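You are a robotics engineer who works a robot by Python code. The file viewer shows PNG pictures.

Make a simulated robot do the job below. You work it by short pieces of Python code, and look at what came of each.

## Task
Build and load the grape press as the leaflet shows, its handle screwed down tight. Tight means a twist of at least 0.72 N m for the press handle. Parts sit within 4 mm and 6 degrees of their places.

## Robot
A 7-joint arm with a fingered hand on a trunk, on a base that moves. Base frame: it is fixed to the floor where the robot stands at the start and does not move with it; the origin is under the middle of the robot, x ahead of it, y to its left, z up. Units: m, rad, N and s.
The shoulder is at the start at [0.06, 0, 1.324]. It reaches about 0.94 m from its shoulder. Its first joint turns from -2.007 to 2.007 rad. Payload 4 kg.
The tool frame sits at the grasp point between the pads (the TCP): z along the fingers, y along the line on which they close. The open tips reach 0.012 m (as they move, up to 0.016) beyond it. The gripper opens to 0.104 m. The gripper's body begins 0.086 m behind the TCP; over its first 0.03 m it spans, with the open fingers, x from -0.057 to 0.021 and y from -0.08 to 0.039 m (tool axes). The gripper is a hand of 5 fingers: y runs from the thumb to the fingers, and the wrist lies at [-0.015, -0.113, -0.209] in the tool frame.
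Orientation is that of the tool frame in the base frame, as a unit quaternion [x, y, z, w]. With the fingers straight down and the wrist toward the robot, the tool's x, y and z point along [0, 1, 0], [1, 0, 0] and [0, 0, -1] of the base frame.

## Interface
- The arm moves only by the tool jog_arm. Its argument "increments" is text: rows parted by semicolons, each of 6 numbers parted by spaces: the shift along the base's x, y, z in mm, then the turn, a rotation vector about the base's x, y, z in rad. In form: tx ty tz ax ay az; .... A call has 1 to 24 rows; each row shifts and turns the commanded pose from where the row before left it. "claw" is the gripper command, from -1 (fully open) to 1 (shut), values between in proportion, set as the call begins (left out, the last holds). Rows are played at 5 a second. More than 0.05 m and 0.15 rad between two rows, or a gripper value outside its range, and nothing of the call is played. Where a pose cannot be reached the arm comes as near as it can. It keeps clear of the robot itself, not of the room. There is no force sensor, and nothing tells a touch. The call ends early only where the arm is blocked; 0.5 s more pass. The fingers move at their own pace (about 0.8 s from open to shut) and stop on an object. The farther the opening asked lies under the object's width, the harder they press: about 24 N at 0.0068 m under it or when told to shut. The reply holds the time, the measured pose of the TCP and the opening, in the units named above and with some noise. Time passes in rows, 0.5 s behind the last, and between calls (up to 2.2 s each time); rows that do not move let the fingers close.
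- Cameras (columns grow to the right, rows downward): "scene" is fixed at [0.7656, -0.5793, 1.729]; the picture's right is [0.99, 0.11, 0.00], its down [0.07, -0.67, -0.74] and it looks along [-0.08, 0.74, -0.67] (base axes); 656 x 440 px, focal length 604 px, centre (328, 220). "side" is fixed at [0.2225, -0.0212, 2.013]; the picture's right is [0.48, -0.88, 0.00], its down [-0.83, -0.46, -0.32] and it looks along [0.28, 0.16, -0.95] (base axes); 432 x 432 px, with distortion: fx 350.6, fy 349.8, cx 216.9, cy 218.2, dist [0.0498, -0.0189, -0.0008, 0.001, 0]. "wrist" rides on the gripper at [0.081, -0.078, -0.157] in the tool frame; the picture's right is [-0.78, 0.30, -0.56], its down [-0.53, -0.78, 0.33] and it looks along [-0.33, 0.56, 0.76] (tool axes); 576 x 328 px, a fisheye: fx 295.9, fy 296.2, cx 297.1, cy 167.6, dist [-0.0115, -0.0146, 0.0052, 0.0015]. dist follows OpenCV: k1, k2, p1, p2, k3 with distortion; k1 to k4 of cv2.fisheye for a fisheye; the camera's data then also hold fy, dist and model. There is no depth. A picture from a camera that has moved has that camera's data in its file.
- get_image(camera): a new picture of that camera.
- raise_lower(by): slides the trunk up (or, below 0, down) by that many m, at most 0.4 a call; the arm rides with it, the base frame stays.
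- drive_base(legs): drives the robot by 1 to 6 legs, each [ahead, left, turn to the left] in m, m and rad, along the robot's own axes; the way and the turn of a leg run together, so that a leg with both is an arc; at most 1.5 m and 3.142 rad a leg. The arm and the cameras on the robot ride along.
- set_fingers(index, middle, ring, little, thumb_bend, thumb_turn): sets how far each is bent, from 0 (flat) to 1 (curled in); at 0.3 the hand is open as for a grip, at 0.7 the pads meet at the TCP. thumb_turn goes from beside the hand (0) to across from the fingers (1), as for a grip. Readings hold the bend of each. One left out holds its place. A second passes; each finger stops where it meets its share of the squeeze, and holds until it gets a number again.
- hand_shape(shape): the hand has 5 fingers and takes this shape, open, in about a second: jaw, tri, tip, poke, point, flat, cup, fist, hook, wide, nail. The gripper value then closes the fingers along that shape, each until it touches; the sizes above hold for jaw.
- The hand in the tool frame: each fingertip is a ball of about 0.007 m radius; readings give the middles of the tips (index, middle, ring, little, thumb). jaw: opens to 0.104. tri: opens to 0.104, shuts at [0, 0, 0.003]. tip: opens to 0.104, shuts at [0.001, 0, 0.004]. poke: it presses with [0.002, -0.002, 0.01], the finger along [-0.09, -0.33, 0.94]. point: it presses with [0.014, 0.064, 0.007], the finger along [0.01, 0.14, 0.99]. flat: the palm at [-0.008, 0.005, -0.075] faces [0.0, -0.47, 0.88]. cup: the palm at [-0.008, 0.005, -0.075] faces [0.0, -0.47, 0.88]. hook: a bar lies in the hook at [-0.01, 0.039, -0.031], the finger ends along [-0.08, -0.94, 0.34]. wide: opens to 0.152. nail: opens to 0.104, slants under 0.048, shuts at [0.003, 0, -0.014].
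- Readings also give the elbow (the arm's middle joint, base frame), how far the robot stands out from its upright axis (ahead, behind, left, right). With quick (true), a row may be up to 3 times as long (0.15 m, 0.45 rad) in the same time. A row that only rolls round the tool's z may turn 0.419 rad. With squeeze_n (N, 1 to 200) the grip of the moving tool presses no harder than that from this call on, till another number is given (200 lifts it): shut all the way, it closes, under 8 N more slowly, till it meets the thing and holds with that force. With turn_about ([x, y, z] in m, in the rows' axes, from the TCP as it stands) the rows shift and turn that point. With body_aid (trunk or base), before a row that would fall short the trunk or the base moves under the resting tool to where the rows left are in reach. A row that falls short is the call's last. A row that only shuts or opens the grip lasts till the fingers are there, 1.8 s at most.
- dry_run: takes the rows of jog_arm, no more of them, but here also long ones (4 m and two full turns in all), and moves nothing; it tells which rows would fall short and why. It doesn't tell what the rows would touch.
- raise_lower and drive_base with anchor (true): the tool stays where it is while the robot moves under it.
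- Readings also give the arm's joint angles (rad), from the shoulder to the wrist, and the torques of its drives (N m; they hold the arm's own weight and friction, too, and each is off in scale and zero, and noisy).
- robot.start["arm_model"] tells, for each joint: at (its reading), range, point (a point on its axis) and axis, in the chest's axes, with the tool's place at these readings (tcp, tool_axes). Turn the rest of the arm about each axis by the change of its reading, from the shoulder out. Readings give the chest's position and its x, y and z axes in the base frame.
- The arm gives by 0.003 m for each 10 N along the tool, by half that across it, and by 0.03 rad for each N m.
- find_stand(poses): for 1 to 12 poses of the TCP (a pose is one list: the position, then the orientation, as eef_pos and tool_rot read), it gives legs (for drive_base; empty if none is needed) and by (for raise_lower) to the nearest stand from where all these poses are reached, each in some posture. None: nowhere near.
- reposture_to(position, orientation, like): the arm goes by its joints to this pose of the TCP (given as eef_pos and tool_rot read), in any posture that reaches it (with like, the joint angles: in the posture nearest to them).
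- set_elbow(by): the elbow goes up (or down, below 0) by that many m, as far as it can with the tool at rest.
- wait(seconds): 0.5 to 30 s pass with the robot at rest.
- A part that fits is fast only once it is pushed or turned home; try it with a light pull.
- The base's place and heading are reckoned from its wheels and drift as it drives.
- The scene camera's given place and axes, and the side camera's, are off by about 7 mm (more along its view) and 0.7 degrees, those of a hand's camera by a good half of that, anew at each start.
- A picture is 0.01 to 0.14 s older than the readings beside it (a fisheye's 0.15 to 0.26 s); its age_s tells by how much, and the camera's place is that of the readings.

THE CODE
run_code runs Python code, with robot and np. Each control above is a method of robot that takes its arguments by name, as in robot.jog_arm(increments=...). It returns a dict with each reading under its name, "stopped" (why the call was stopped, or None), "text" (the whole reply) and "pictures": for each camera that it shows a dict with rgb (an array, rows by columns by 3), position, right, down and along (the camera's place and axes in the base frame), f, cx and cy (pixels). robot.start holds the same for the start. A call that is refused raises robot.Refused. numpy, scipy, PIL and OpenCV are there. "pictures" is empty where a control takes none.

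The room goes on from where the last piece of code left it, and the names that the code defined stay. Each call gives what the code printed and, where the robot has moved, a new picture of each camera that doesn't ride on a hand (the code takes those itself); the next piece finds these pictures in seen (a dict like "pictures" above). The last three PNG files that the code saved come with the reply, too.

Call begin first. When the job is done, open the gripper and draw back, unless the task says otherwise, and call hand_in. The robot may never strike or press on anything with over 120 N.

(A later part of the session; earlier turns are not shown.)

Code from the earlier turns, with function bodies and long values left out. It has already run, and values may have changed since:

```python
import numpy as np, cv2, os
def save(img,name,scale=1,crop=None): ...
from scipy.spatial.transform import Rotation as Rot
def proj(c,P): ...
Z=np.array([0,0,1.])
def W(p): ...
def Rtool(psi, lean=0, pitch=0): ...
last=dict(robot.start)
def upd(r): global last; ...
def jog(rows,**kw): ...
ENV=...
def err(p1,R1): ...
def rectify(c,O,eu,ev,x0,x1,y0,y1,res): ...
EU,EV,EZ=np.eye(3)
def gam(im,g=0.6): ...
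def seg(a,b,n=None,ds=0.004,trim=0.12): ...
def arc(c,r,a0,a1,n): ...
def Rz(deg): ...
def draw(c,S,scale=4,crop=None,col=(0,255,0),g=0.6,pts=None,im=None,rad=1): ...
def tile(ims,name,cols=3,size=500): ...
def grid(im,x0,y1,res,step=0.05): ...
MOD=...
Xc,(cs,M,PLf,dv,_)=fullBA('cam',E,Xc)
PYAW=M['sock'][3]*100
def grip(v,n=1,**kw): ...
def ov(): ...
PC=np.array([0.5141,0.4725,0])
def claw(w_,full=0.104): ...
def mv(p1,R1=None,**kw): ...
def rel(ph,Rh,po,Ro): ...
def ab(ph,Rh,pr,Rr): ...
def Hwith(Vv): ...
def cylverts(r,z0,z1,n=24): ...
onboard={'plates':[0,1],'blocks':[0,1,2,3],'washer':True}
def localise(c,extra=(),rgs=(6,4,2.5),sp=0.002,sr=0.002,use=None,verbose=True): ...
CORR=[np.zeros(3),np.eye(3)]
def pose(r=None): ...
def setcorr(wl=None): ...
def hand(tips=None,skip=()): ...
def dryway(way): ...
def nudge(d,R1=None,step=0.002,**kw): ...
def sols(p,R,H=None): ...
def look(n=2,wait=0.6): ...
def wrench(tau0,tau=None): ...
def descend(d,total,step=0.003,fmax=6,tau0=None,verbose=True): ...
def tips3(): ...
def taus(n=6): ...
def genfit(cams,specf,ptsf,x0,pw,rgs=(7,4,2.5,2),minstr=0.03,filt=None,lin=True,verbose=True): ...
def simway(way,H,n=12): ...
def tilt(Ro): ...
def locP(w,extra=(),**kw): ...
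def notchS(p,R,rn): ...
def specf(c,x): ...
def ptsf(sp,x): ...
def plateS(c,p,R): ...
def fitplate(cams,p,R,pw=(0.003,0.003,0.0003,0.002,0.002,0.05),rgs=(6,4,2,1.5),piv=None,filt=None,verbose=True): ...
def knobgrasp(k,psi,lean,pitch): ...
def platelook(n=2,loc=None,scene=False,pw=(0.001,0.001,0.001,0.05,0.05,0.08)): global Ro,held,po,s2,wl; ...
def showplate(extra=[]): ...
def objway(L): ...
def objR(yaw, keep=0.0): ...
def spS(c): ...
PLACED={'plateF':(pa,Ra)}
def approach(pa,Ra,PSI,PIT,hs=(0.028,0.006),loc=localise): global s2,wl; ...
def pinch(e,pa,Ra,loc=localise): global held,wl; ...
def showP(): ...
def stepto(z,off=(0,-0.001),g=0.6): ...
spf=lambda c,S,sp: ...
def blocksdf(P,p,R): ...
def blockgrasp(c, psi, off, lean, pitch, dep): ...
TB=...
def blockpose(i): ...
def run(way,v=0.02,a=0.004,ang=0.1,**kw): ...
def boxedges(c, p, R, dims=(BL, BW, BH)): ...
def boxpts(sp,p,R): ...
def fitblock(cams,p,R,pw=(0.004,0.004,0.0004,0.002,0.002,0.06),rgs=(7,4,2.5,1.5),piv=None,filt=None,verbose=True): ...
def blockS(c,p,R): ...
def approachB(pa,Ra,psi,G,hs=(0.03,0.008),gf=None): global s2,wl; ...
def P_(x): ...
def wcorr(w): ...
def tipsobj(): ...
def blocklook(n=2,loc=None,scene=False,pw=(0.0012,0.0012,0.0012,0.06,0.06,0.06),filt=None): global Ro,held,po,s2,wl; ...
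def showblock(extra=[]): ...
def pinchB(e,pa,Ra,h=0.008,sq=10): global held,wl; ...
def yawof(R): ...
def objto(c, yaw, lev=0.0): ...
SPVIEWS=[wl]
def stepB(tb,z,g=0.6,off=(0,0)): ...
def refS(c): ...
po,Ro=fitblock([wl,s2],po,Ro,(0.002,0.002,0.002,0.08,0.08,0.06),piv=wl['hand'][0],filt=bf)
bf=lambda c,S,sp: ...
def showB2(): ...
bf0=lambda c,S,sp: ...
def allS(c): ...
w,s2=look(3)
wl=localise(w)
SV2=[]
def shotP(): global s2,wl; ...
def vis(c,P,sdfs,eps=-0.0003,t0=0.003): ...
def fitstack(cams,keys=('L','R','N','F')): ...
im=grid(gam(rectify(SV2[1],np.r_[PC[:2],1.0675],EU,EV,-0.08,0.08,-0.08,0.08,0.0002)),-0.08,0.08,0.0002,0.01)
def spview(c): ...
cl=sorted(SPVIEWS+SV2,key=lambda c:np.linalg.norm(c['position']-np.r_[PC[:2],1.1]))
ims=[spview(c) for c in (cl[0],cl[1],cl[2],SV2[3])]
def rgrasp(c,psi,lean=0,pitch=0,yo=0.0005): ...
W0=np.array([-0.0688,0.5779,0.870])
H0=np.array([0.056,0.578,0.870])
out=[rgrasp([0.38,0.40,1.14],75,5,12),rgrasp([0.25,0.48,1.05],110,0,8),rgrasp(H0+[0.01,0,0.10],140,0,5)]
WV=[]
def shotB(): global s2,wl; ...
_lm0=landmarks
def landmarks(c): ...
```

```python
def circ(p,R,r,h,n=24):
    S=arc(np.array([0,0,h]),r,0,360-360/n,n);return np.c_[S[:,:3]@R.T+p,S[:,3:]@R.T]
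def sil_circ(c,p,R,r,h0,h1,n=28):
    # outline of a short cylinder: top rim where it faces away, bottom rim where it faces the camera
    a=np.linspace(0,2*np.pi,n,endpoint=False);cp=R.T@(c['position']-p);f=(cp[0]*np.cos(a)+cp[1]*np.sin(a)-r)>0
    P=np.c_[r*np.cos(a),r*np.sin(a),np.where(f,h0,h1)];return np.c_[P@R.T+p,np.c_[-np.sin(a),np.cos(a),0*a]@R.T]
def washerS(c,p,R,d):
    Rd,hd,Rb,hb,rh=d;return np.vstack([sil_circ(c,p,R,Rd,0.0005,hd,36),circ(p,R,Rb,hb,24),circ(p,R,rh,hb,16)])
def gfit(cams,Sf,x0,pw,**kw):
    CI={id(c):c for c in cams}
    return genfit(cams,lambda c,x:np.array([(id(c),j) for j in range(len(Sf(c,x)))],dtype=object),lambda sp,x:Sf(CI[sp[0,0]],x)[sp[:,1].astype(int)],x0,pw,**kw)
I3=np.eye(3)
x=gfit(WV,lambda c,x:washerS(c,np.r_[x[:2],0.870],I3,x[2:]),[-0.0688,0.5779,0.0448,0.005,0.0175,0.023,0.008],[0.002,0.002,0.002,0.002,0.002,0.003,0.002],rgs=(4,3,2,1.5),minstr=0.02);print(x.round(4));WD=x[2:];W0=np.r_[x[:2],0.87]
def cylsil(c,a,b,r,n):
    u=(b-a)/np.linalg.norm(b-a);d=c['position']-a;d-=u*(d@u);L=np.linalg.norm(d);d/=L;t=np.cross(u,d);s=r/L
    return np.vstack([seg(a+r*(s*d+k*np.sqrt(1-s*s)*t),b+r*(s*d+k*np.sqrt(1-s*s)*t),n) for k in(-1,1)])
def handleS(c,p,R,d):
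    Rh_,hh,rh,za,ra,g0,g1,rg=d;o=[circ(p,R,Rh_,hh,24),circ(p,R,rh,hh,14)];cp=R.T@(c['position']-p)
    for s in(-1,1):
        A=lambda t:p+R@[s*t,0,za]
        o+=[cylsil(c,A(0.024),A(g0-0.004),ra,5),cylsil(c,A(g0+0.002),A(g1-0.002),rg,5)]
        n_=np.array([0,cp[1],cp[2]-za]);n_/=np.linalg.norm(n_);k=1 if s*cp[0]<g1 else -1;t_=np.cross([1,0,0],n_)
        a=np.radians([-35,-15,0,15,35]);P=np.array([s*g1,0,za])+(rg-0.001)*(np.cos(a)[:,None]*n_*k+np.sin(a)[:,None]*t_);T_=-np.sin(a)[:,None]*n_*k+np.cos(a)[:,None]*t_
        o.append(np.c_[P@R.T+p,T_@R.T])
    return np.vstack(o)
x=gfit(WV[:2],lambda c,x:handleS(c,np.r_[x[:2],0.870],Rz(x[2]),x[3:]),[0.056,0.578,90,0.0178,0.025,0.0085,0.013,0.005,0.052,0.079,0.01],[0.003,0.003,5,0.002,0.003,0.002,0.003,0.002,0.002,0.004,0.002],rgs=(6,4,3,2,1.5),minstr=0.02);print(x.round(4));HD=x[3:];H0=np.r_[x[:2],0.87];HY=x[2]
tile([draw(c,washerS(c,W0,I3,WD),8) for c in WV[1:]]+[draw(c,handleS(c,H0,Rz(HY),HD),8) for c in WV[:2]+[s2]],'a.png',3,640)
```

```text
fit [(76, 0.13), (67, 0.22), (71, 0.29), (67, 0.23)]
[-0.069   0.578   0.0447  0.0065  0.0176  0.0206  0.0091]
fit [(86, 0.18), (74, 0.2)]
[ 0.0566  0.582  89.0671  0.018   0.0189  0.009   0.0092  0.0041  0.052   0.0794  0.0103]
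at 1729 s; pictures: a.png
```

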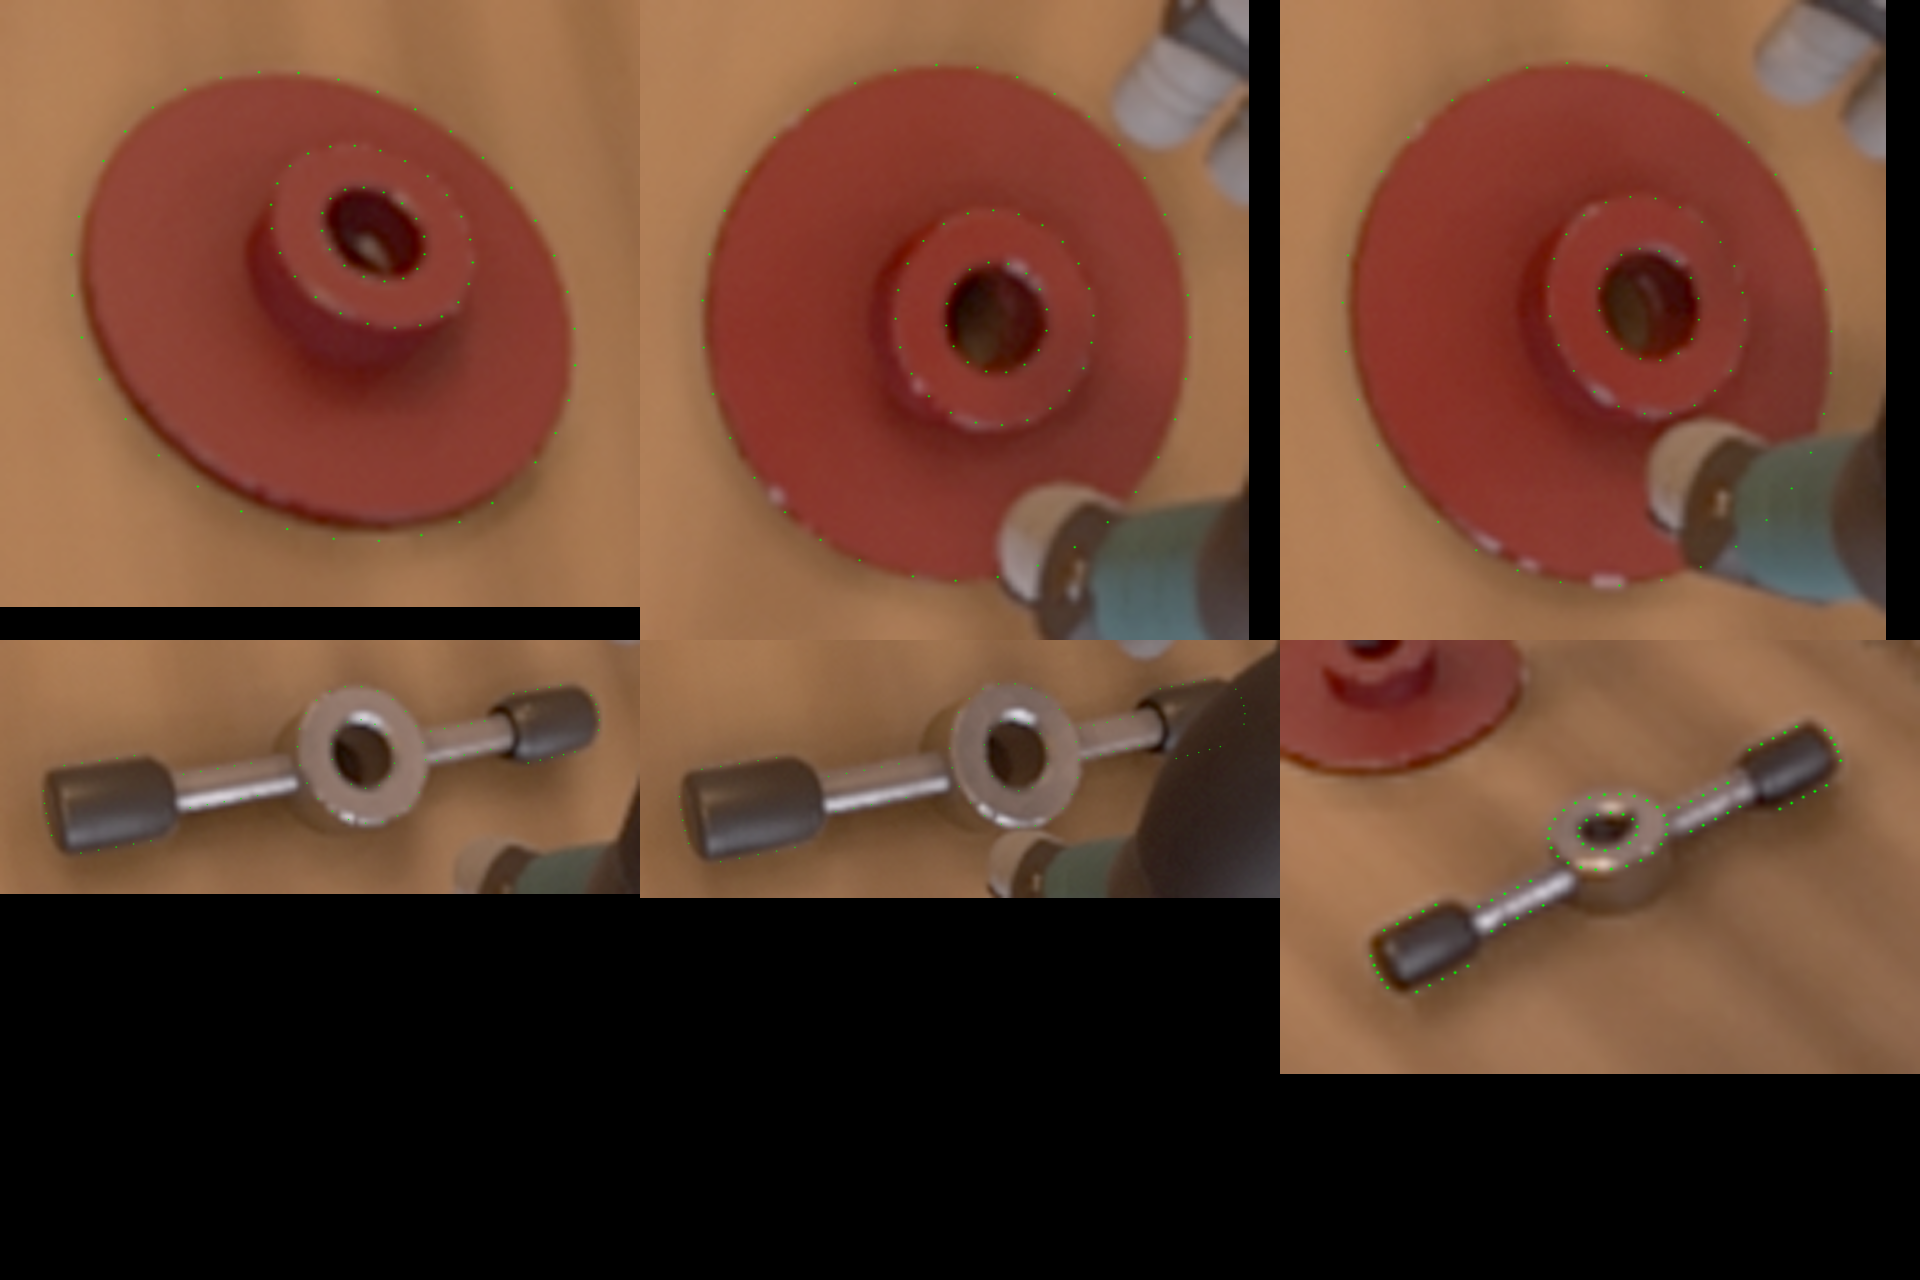

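```python
cams=WV+[s2];idx={id(c):i for i,c in enumerate(cams)}
x0=np.r_[WD,np.zeros(15)]
x=gfit(cams,lambda c,x:washerS(c,W0+x[5+3*idx[id(c)]:8+3*idx[id(c)]],I3,x[:5]),x0,[0.002,0.002,0.002,0.003,0.002]+[0.001]*15,rgs=(3,2,1.5),minstr=0.02);print(x[:5].round(4),(x[5:].reshape(-1,3)*1000).round(1));WD=x[:5]
def fitwasher(cams,p,R,pw=(0.003,0.003,0.0004,0.002,0.002),rgs=(6,4,2,1.5),piv=None,filt=None,verbose=True):
    g=p+R@[0,0,0.013] if piv is None else piv
    def P_(x): dR=Rot.from_rotvec(np.r_[x[3:],0]).as_matrix();return g+x[:3]+dR@(p-g),dR@R
    return P_(gfit(cams,lambda c,x:washerS(c,*P_(x),WD),np.zeros(5),pw,rgs=rgs,minstr=0.02,filt=filt,verbose=verbose))
im0=draw(WV[1],washerS(WV[1],W0+x[8:11],I3,WD),8)
setcorr();PSI=150;ZG=WD[1]+0.0088
grip(claw(0.047),2,squeeze_n=8)
pa=W0.copy()
for h in (0.028,0.007):
    mv(*rgrasp(pa+Z*(ZG+h),PSI),skip=('low',),step=0.008)
    w,s2=look(2);wl=wcorr(w);pa,Ra=fitwasher([wl],pa,I3,pw=(0.003,0.003,0.0015,0.002,0.002));e,a=err(*rgrasp(pa+Z*(ZG+h),PSI));print(pa.round(4),e.round(1),np.round(last['joint angles'],2))
tile([im0,draw(wl,washerS(wl,pa,I3,WD),6)],'a.png',2,850)
```

```text
fit [(76, 0.13), (76, 0.14), (71, 0.16), (67, 0.15), (58, 0.25)]
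[0.0448 0.0056 0.0177 0.0198 0.0091] [[-0.4  0.4  0.3]
 [-1.2  1.1 -0.7]
 [ 0.4 -0.4  1.3]
 [-0.2  0.5 -0. ]
 [ 0.1  0.2  0.2]]
fit [(65, 0.19)]
[-0.0698  0.5776  0.871 ] [-0.5 -0.8  0.7] [-0.25  1.25  0.17  1.41 -1.55 -0.28  0.85]
fit [(60, 0.22)]
[-0.0693  0.5778  0.87  ] [ 0.1 -0.9 -0.2] [-0.25  1.31  0.18  1.37 -1.51 -0.27  0.78]
at 1733 s; pictures: scene, side, a.png
```

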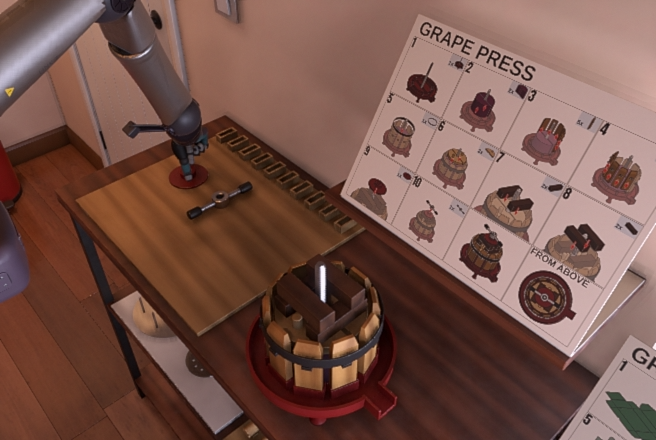

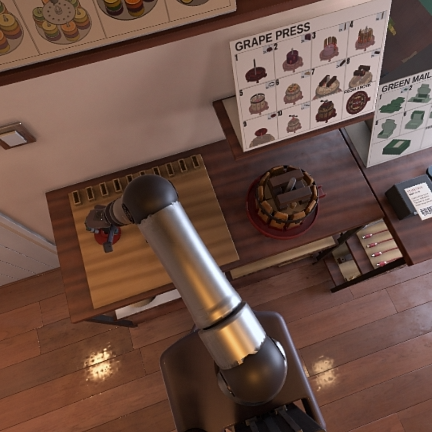

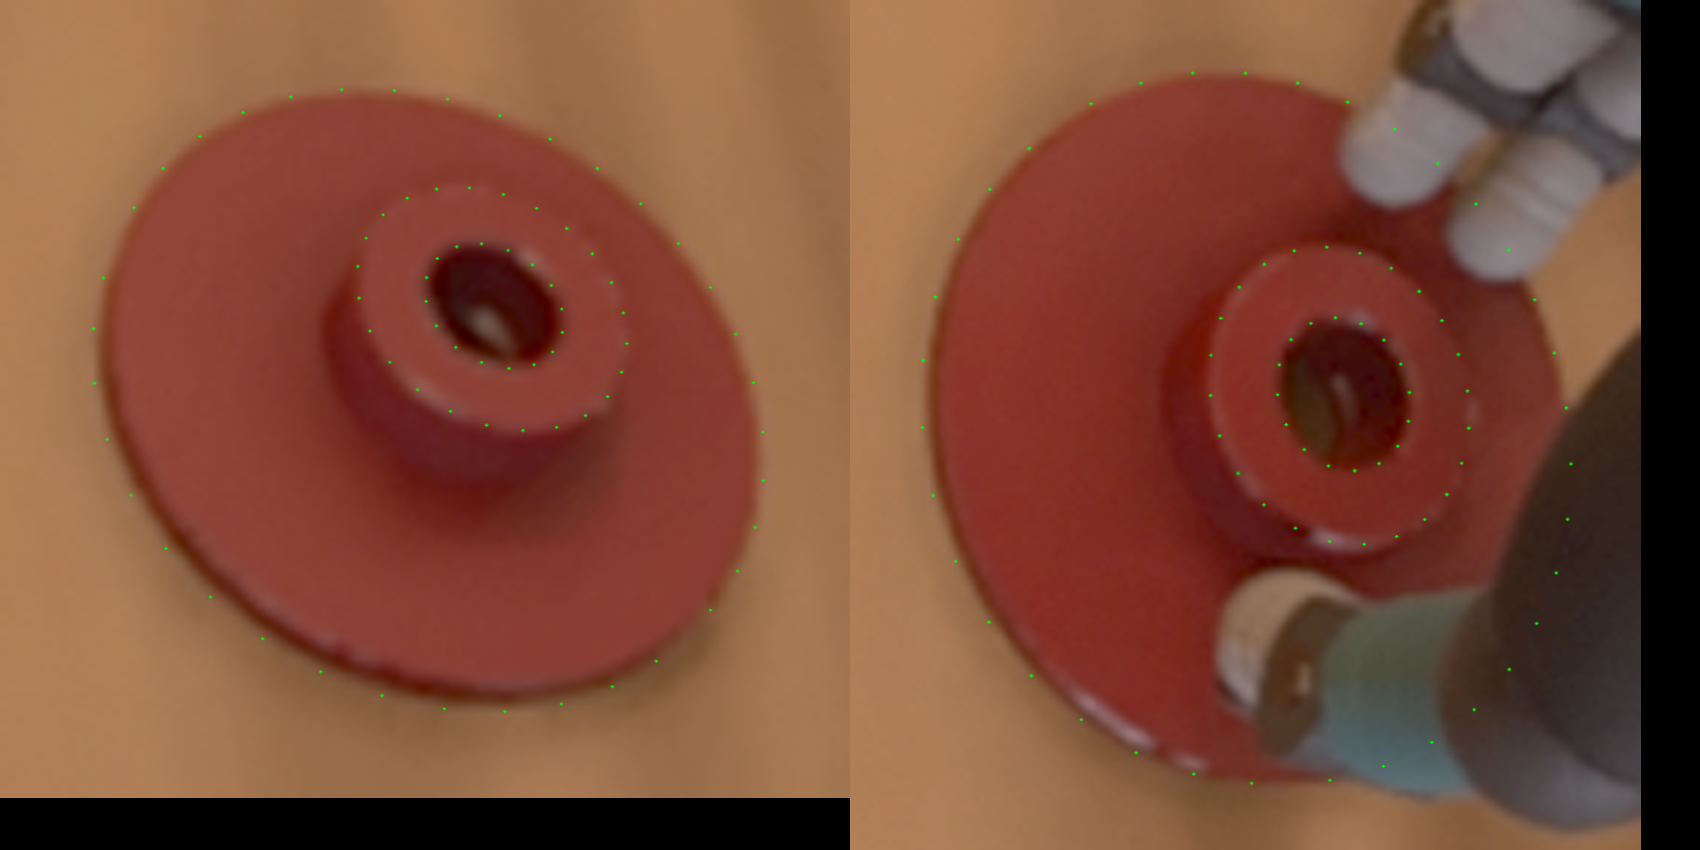

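```python
nudge(np.r_[e[:2]*0.0007,-0.0082],step=0.003)
tauE,sd=taus(3)
grip(1,6,squeeze_n=6);grip(1,3,squeeze_n=14);print(tips3())
w,s2=look(2);wl=wcorr(w);pa,Ra=fitwasher([wl],pa,I3,pw=(0.003,0.003,0.0005,0.002,0.002));held=rel(*wl['hand'],pa,Ra);held0=held;print(pa.round(4),tipsobj())
onboard['washer']=False
WVx=np.vstack([cylverts(WD[0],0,WD[1],24),cylverts(WD[2],WD[1],WD[3],12)])
def washerlook(n=2,loc=None,scene=False,pw=(0.0008,0.0008,0.0005,0.05,0.05),filt=None):
    global held,wl,s2,po,Ro
    w,s2=look(n)
    if loc is None: wl=wcorr(w)
    else:
        p_,R_=ab(w['hand'][0]+CORR[0],w['hand'][1],*held);wl=loc(w,[WVx@R_.T+p_]);setcorr(wl)
    po,Ro=ab(*wl['hand'],*held);po,Ro=fitwasher([wl,s2] if scene else [wl],po,Ro,pw,filt=filt,verbose=False);held=rel(*wl['hand'],po,Ro)
    print('centre',po.round(4),'tilt',tilt(Ro),'in tool',(held[0]*1000).round(1),'tip h',[t[2] for t in tipsobj()])
def showW():
    c=proj(s2,po[None]+Z*0.01)[0].astype(int);tile([draw(wl,washerS(wl,po,Ro,WD),4,(160,90,380,310)),draw(s2,washerS(s2,po,Ro,WD),8,(max(0,c[0]-55),max(0,c[1]-55),c[0]+55,min(440,c[1]+55)))],'a.png',2,850)
nudge([0,0,0.008],step=0.002);washerlook();t1,sd=taus(3);print('load',wrench(tauE,t1).round(1));washerlook();showW();print(tips3())
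```

```text
(0.0277, [[9.3, 20.1, 3.9], [-8.7, 18.7, 3.9], [-0.2, -24.8, 2.8]])
fit [(48, 0.24)]
[-0.0683  0.5767  0.8705] [[-22.8, 3.5, 14.2], [-12.5, 18.4, 14.3], [20.9, -10.8, 15.3]]
centre [-0.0673  0.5762  0.8784] tilt [-1.6 -1.4] in tool [ 0.9 -1.2 18.4] tip h [15.1, 14.4, 15.3]
load [ 0.6 -0.6 -2.2]
centre [-0.0698  0.5771  0.8784] tilt [-1.6 -1.3] in tool [ 0.9 -1.2 18.5] tip h [15.2, 14.6, 15.0]
(0.0259, [[9.3, 20.1, 3.9], [-8.7, 18.7, 3.9], [0.0, -24.4, 3.1]])
at 1744 s; pictures: scene, side, a.png
```

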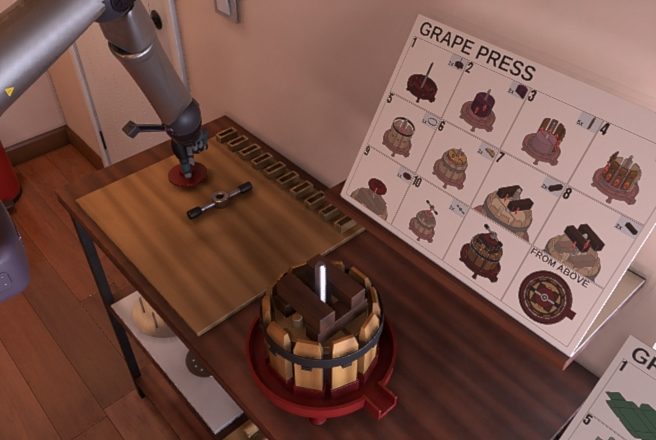

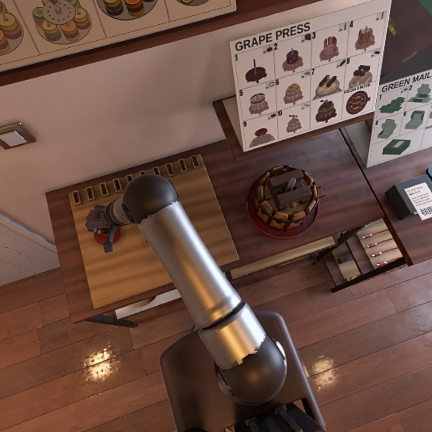

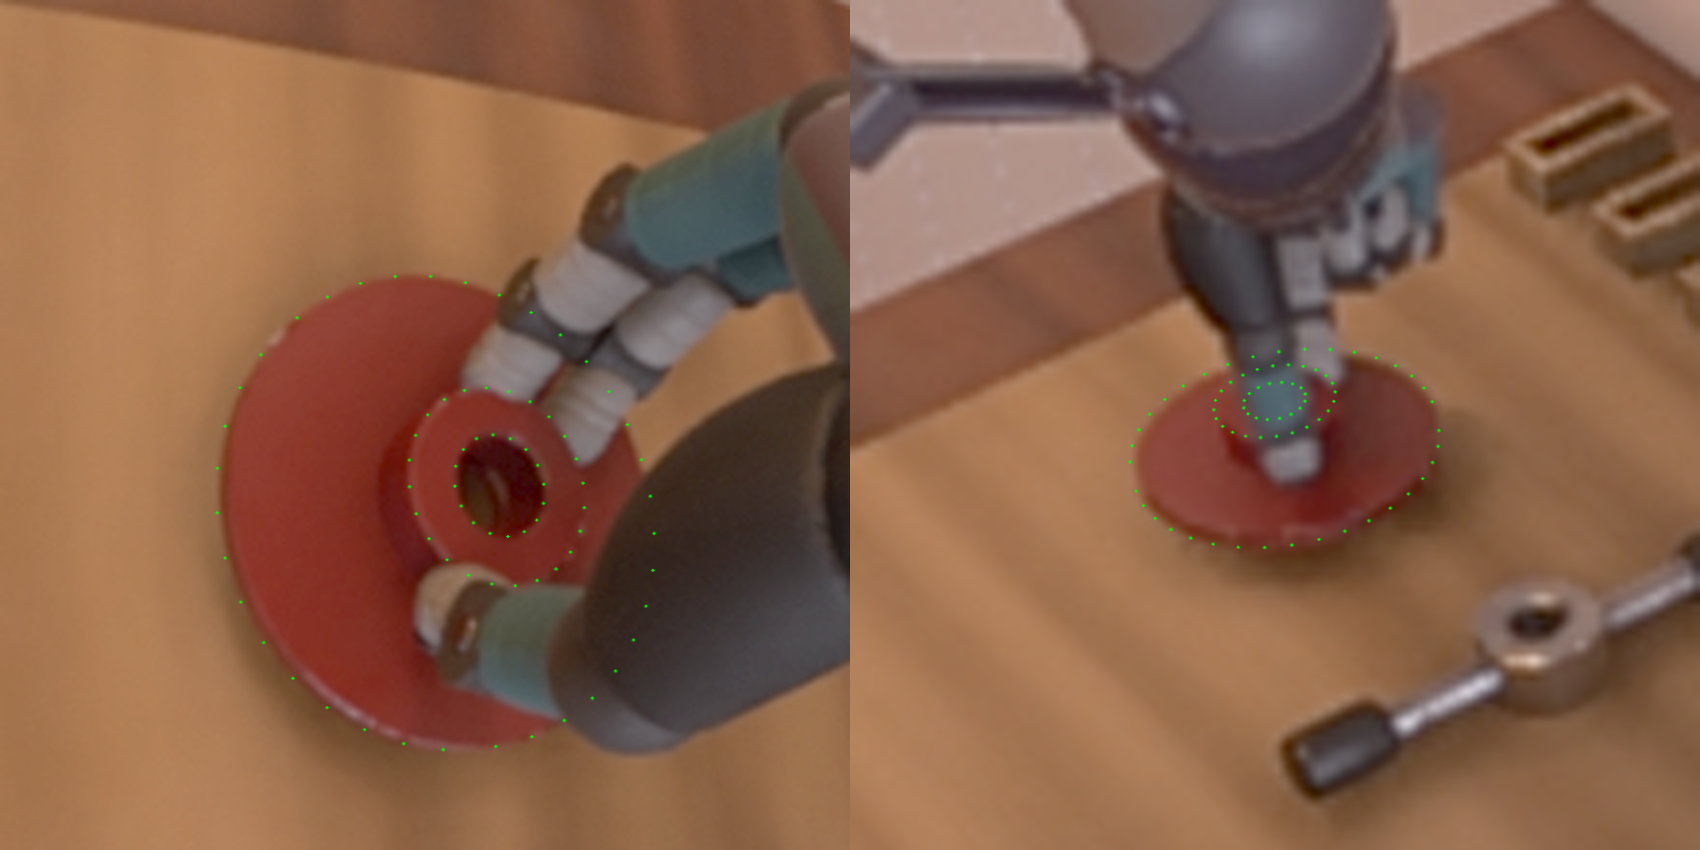

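```python
p,R=pose();run([(p+Z*0.03,R)],0.006,0.0015);washerlook();upd(robot.wait(seconds=1.5));washerlook()
if max(t[2] for t in tipsobj())<17.5:
    way=[rgrasp([-0.03,0.56,0.955],150),rgrasp([0.15,0.50,0.97],145),rgrasp([0.30,0.47,1.09],140),rgrasp([0.40,0.47,1.16],135)]
    print(dryway(way+[rgrasp(np.r_[PC[:2],1.15],135),rgrasp(np.r_[PC[:2],1.082],135)]));simway(way,Hwith(WVx));run(way,0.014,0.002)
    washerlook(loc=locP,scene=True);print(tips3())
showW()
```

```text
q [-0.26  1.23  0.16  1.43 -1.57 -0.28  0.87]
centre [-0.0681  0.5782  0.9068] tilt [-1.  -1.1] in tool [ 0.6 -1.1 18.9] tip h [15.4, 14.2, 15.6]
centre [-0.0682  0.5784  0.9065] tilt [-0.9 -1.2] in tool [ 0.5 -1.  19.1] tip h [15.5, 14.3, 15.8]
(True, 'every row is in reach\n')
[-0.48  1.12 -0.24  1.59 -1.34 -0.58  0.86] -0.002 low
[-0.24  1.02 -0.38  1.92 -1.28 -0.84  0.52] 0.03 low
[-0.06  0.76 -0.68  1.99 -1.69 -1.08  0.7 ] 0.054 low
[ 0.07  0.72 -0.84  1.82 -1.86 -1.28  0.85] 0.068 spindle
q [ 0.43  0.56 -0.35  1.82 -2.12 -1.04  0.97]
loc {'shelf': (7, 0.42), 'seated': (20, 0.8), 'rim': (6, 0.19)} hand shift [ 0.7 -0.2  0.9]
centre [0.4006 0.4687 1.1479] tilt [-1.2 -0.6] in tool [ 1.3 -0.8 19.6] tip h [15.4, 14.5, 16.6]
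(0.0255, [[8.8, 20.3, 4.6], [-8.7, 19.2, 5.0], [0.8, -23.0, 2.9]])
at 1760 s; pictures: scene, side, a.png
```

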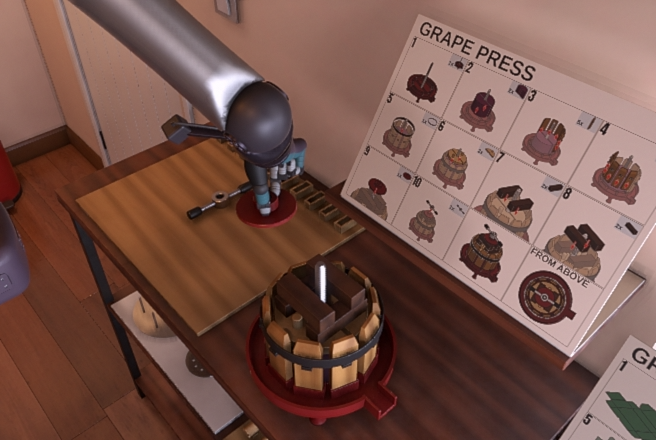

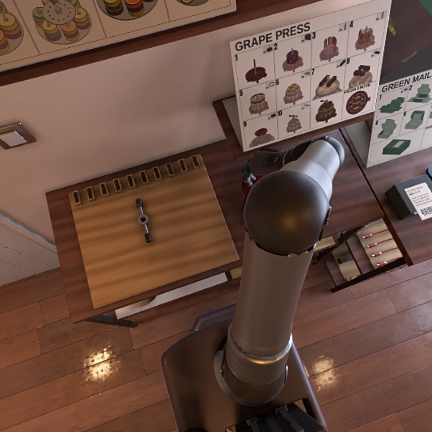

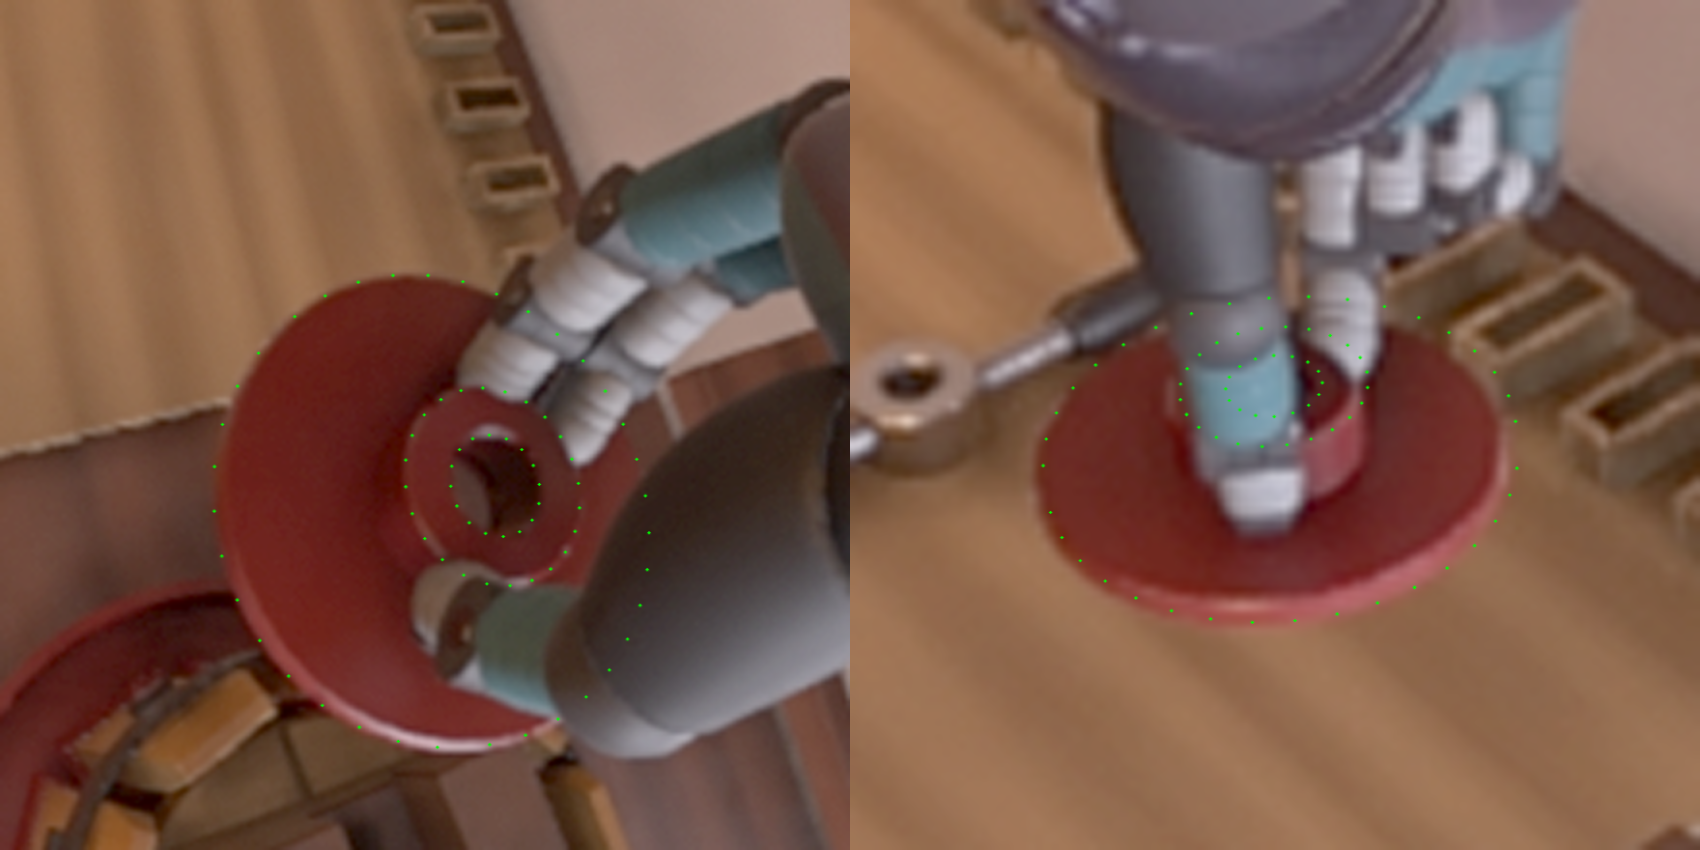

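```python
def axto(c,dpsi=0,lev=0.0):
    p,R=pose();p_,R_=ab(p,R,*held);R1=Rz(dpsi)@Rot.from_rotvec(-np.cross(Z,R_[:,2])*lev).as_matrix()@R
    return np.array(c,float)-R1@held[0],R1
run([axto(np.r_[PC[:2]+[-0.04,-0.02],1.135],-15,0.7)],0.01,0.002)
washerlook(loc=locP);w1=wl
run([axto(np.r_[PC[:2],1.126],0,0.3)],0.006,0.0015)
washerlook(loc=locP,n=3);print((po-PC)*1000)
def showW2(extra=[]):
    S=np.vstack([washerS(wl,po,Ro,WD),spS(wl)]);im=draw(wl,wl['marks'],3,(40,0,400,328),col=(255,255,0));im=draw(wl,S,3,(40,0,400,328),im=im)
    tile(extra+[im,draw(s2,np.vstack([washerS(s2,po,Ro,WD),spS(s2)]),8,(260,200,390,340))],'a.png',2+len(extra),640 if extra else 900)
showW2([draw(w1,np.vstack([spS(w1)]),4,(120,100,380,328))])
```

```text
q [ 0.54  0.63 -0.41  1.78 -2.02 -1.02  1.01]
loc {'shelf': (1, 0.05), 'seated': (38, 0.29), 'rim': (20, 0.22)} hand shift [ 1.1  1.  -0.1]
centre [0.4757 0.4524 1.1318] tilt [0.2 0.1] in tool [ 0.1 -1.2 19.5] tip h [16.7, 15.9, 17.0]
q [ 0.58  0.73 -0.42  1.63 -2.02 -1.08  1.05]
loc {'shelf': (4, 0.16), 'seated': (49, 0.51), 'rim': (41, 0.14)} hand shift [ 0.9 -1.  -1.1]
centre [0.5134 0.4722 1.1266] tilt [ 0.1 -0.4] in tool [ 0.2 -0.9 19.6] tip h [16.6, 15.7, 17.0]
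[  -0.7286   -0.276  1126.6127]
at 1767 s; pictures: scene, side, a.png
```

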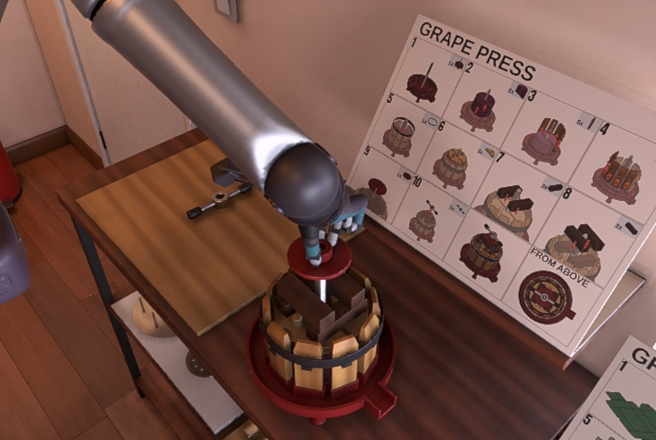

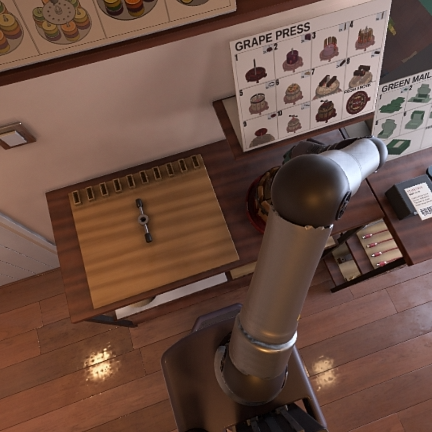

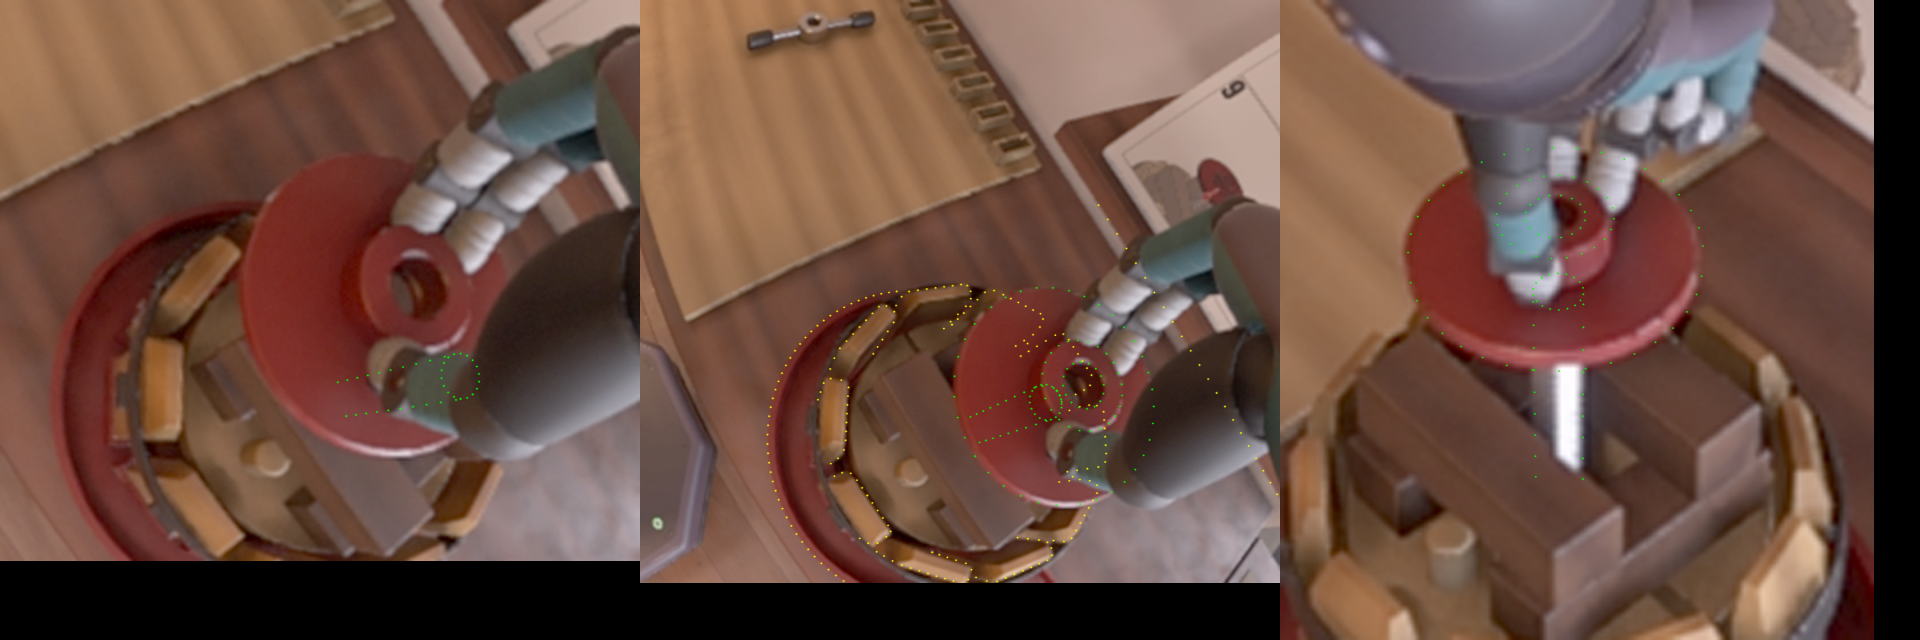

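```python
nudge([0.0004,0.0002,-0.007],step=0.002)
tau0,sd=taus(2)
d,F=descend((0,0,-1),0.018,0.002,3.0,tau0)
washerlook(loc=locP,n=2);print((po-PC)*1000);showW2()
```

```text
[(np.float64(2.9), [0.2, -0.5, 0.8]), (np.float64(3.5), [-0.0, -0.5, 1.2]), (np.float64(6.1), [0.0, -0.1, 0.6]), (np.float64(8.1), [-0.2, -0.6, 0.8]), (np.float64(9.7), [-0.0, 0.3, 0.3]), (np.float64(10.6), [0.0, 0.7, 1.0]), (np.float64(12.6), [0.4, 2.1, 1.4]), (np.float64(15.3), [-0.1, 3.6, 1.5]), (np.float64(17.3), [-0.0, 3.0, 2.7])]
loc {'shelf': (4, 0.07), 'seated': (47, 0.55), 'rim': (38, 0.15)} hand shift [-0.2 -0.8  0.6]
centre [0.5146 0.4721 1.1029] tilt [-2.  -1.8] in tool [-0.7 -0.6 19.5] tip h [16.9, 15.3, 17.6]
[   0.5179   -0.3517 1102.9247]
at 1775 s; pictures: scene, side, a.png
```

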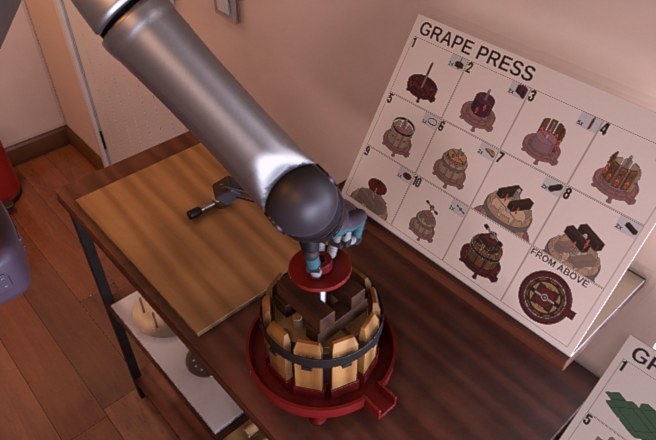

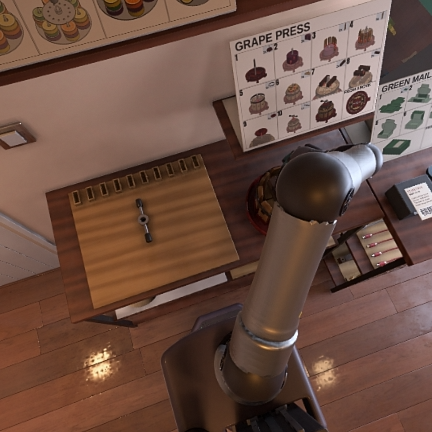

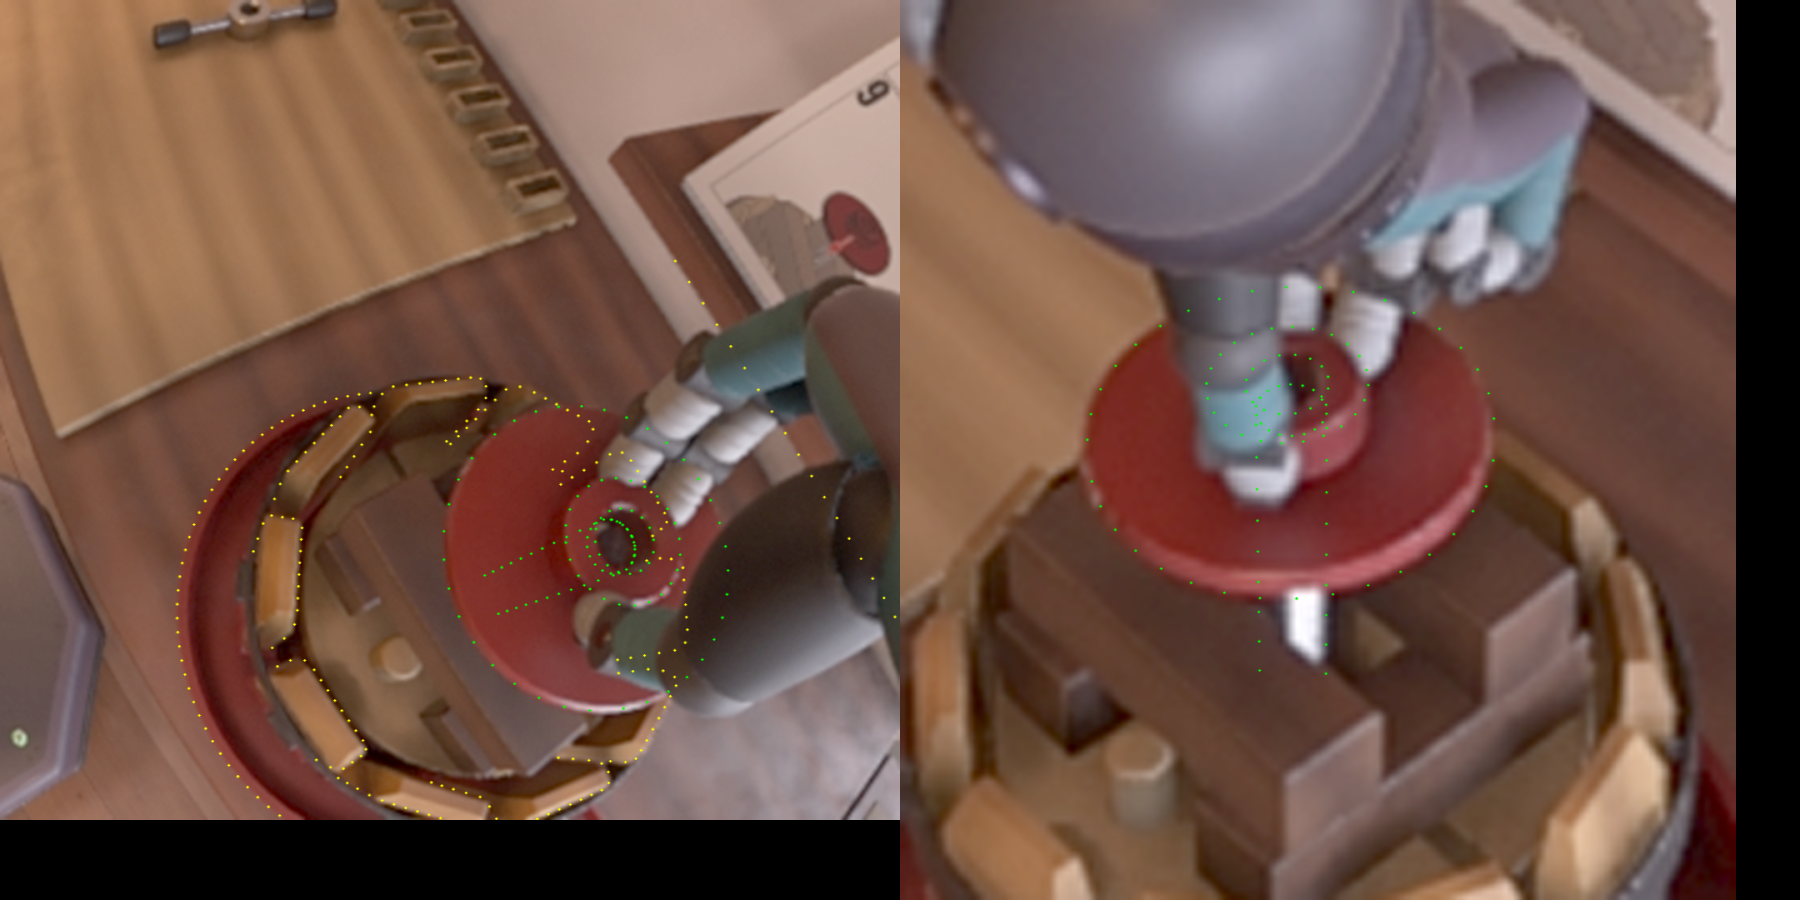

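```python
def comply(total,step,tau0,fmax=4,k=0.00022):
    p0=pose()[0];log=[];F=wrench(tau0)
    for i in range(int(np.ceil(total/step))):
        lat=np.r_[np.clip(np.sign(F[:2])*np.maximum(np.abs(F[:2])-0.5,0)*k,-0.0008,0.0008),0]
        jog([np.r_[W(lat-Z*step)*1000,0,0,0]]);F=wrench(tau0);p=pose()[0];log.append((((p-p0)*1000).round(1).tolist(),F.round(1).tolist()))
        if F[2]>fmax: break
    for l in log: print(l)
    return F
nudge([0,0.0006,0]);F=comply(0.028,0.003,tau0,4.5)
washerlook(loc=locP,n=2);print((po-PC)*1000);showW2()
```

```text
([-0.4, 0.1, -4.3], [0.8, 2.2, 1.8])
([-0.6, -0.4, -6.2], [0.3, 1.0, 1.0])
([-1.2, 0.2, -7.4], [1.1, 1.9, 2.2])
([-0.1, -0.4, -10.9], [0.1, 0.7, 0.4])
([-1.8, 0.9, -14.7], [1.0, 1.8, 0.4])
([0.1, 0.9, -18.2], [0.3, -0.0, 0.5])
([-0.4, 1.1, -20.8], [1.3, 1.4, -0.1])
([-1.1, -0.8, -23.0], [1.2, 1.4, 0.9])
([-0.7, 0.2, -25.5], [0.8, 2.5, 0.6])
([-1.0, 0.3, -30.1], [0.4, 0.8, 0.3])
loc {'shelf': (4, 0.02), 'seated': (55, 0.97), 'rim': (36, 0.13)} hand shift [ 0.6 -0.4  0.8]
centre [0.5139 0.4727 1.0733] tilt [-3.6 -2. ] in tool [-0.1 -0.5 19.3] tip h [17.1, 13.9, 16.2]
[  -0.1689    0.2048 1073.3103]
at 1783 s; pictures: scene, side, a.png
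```

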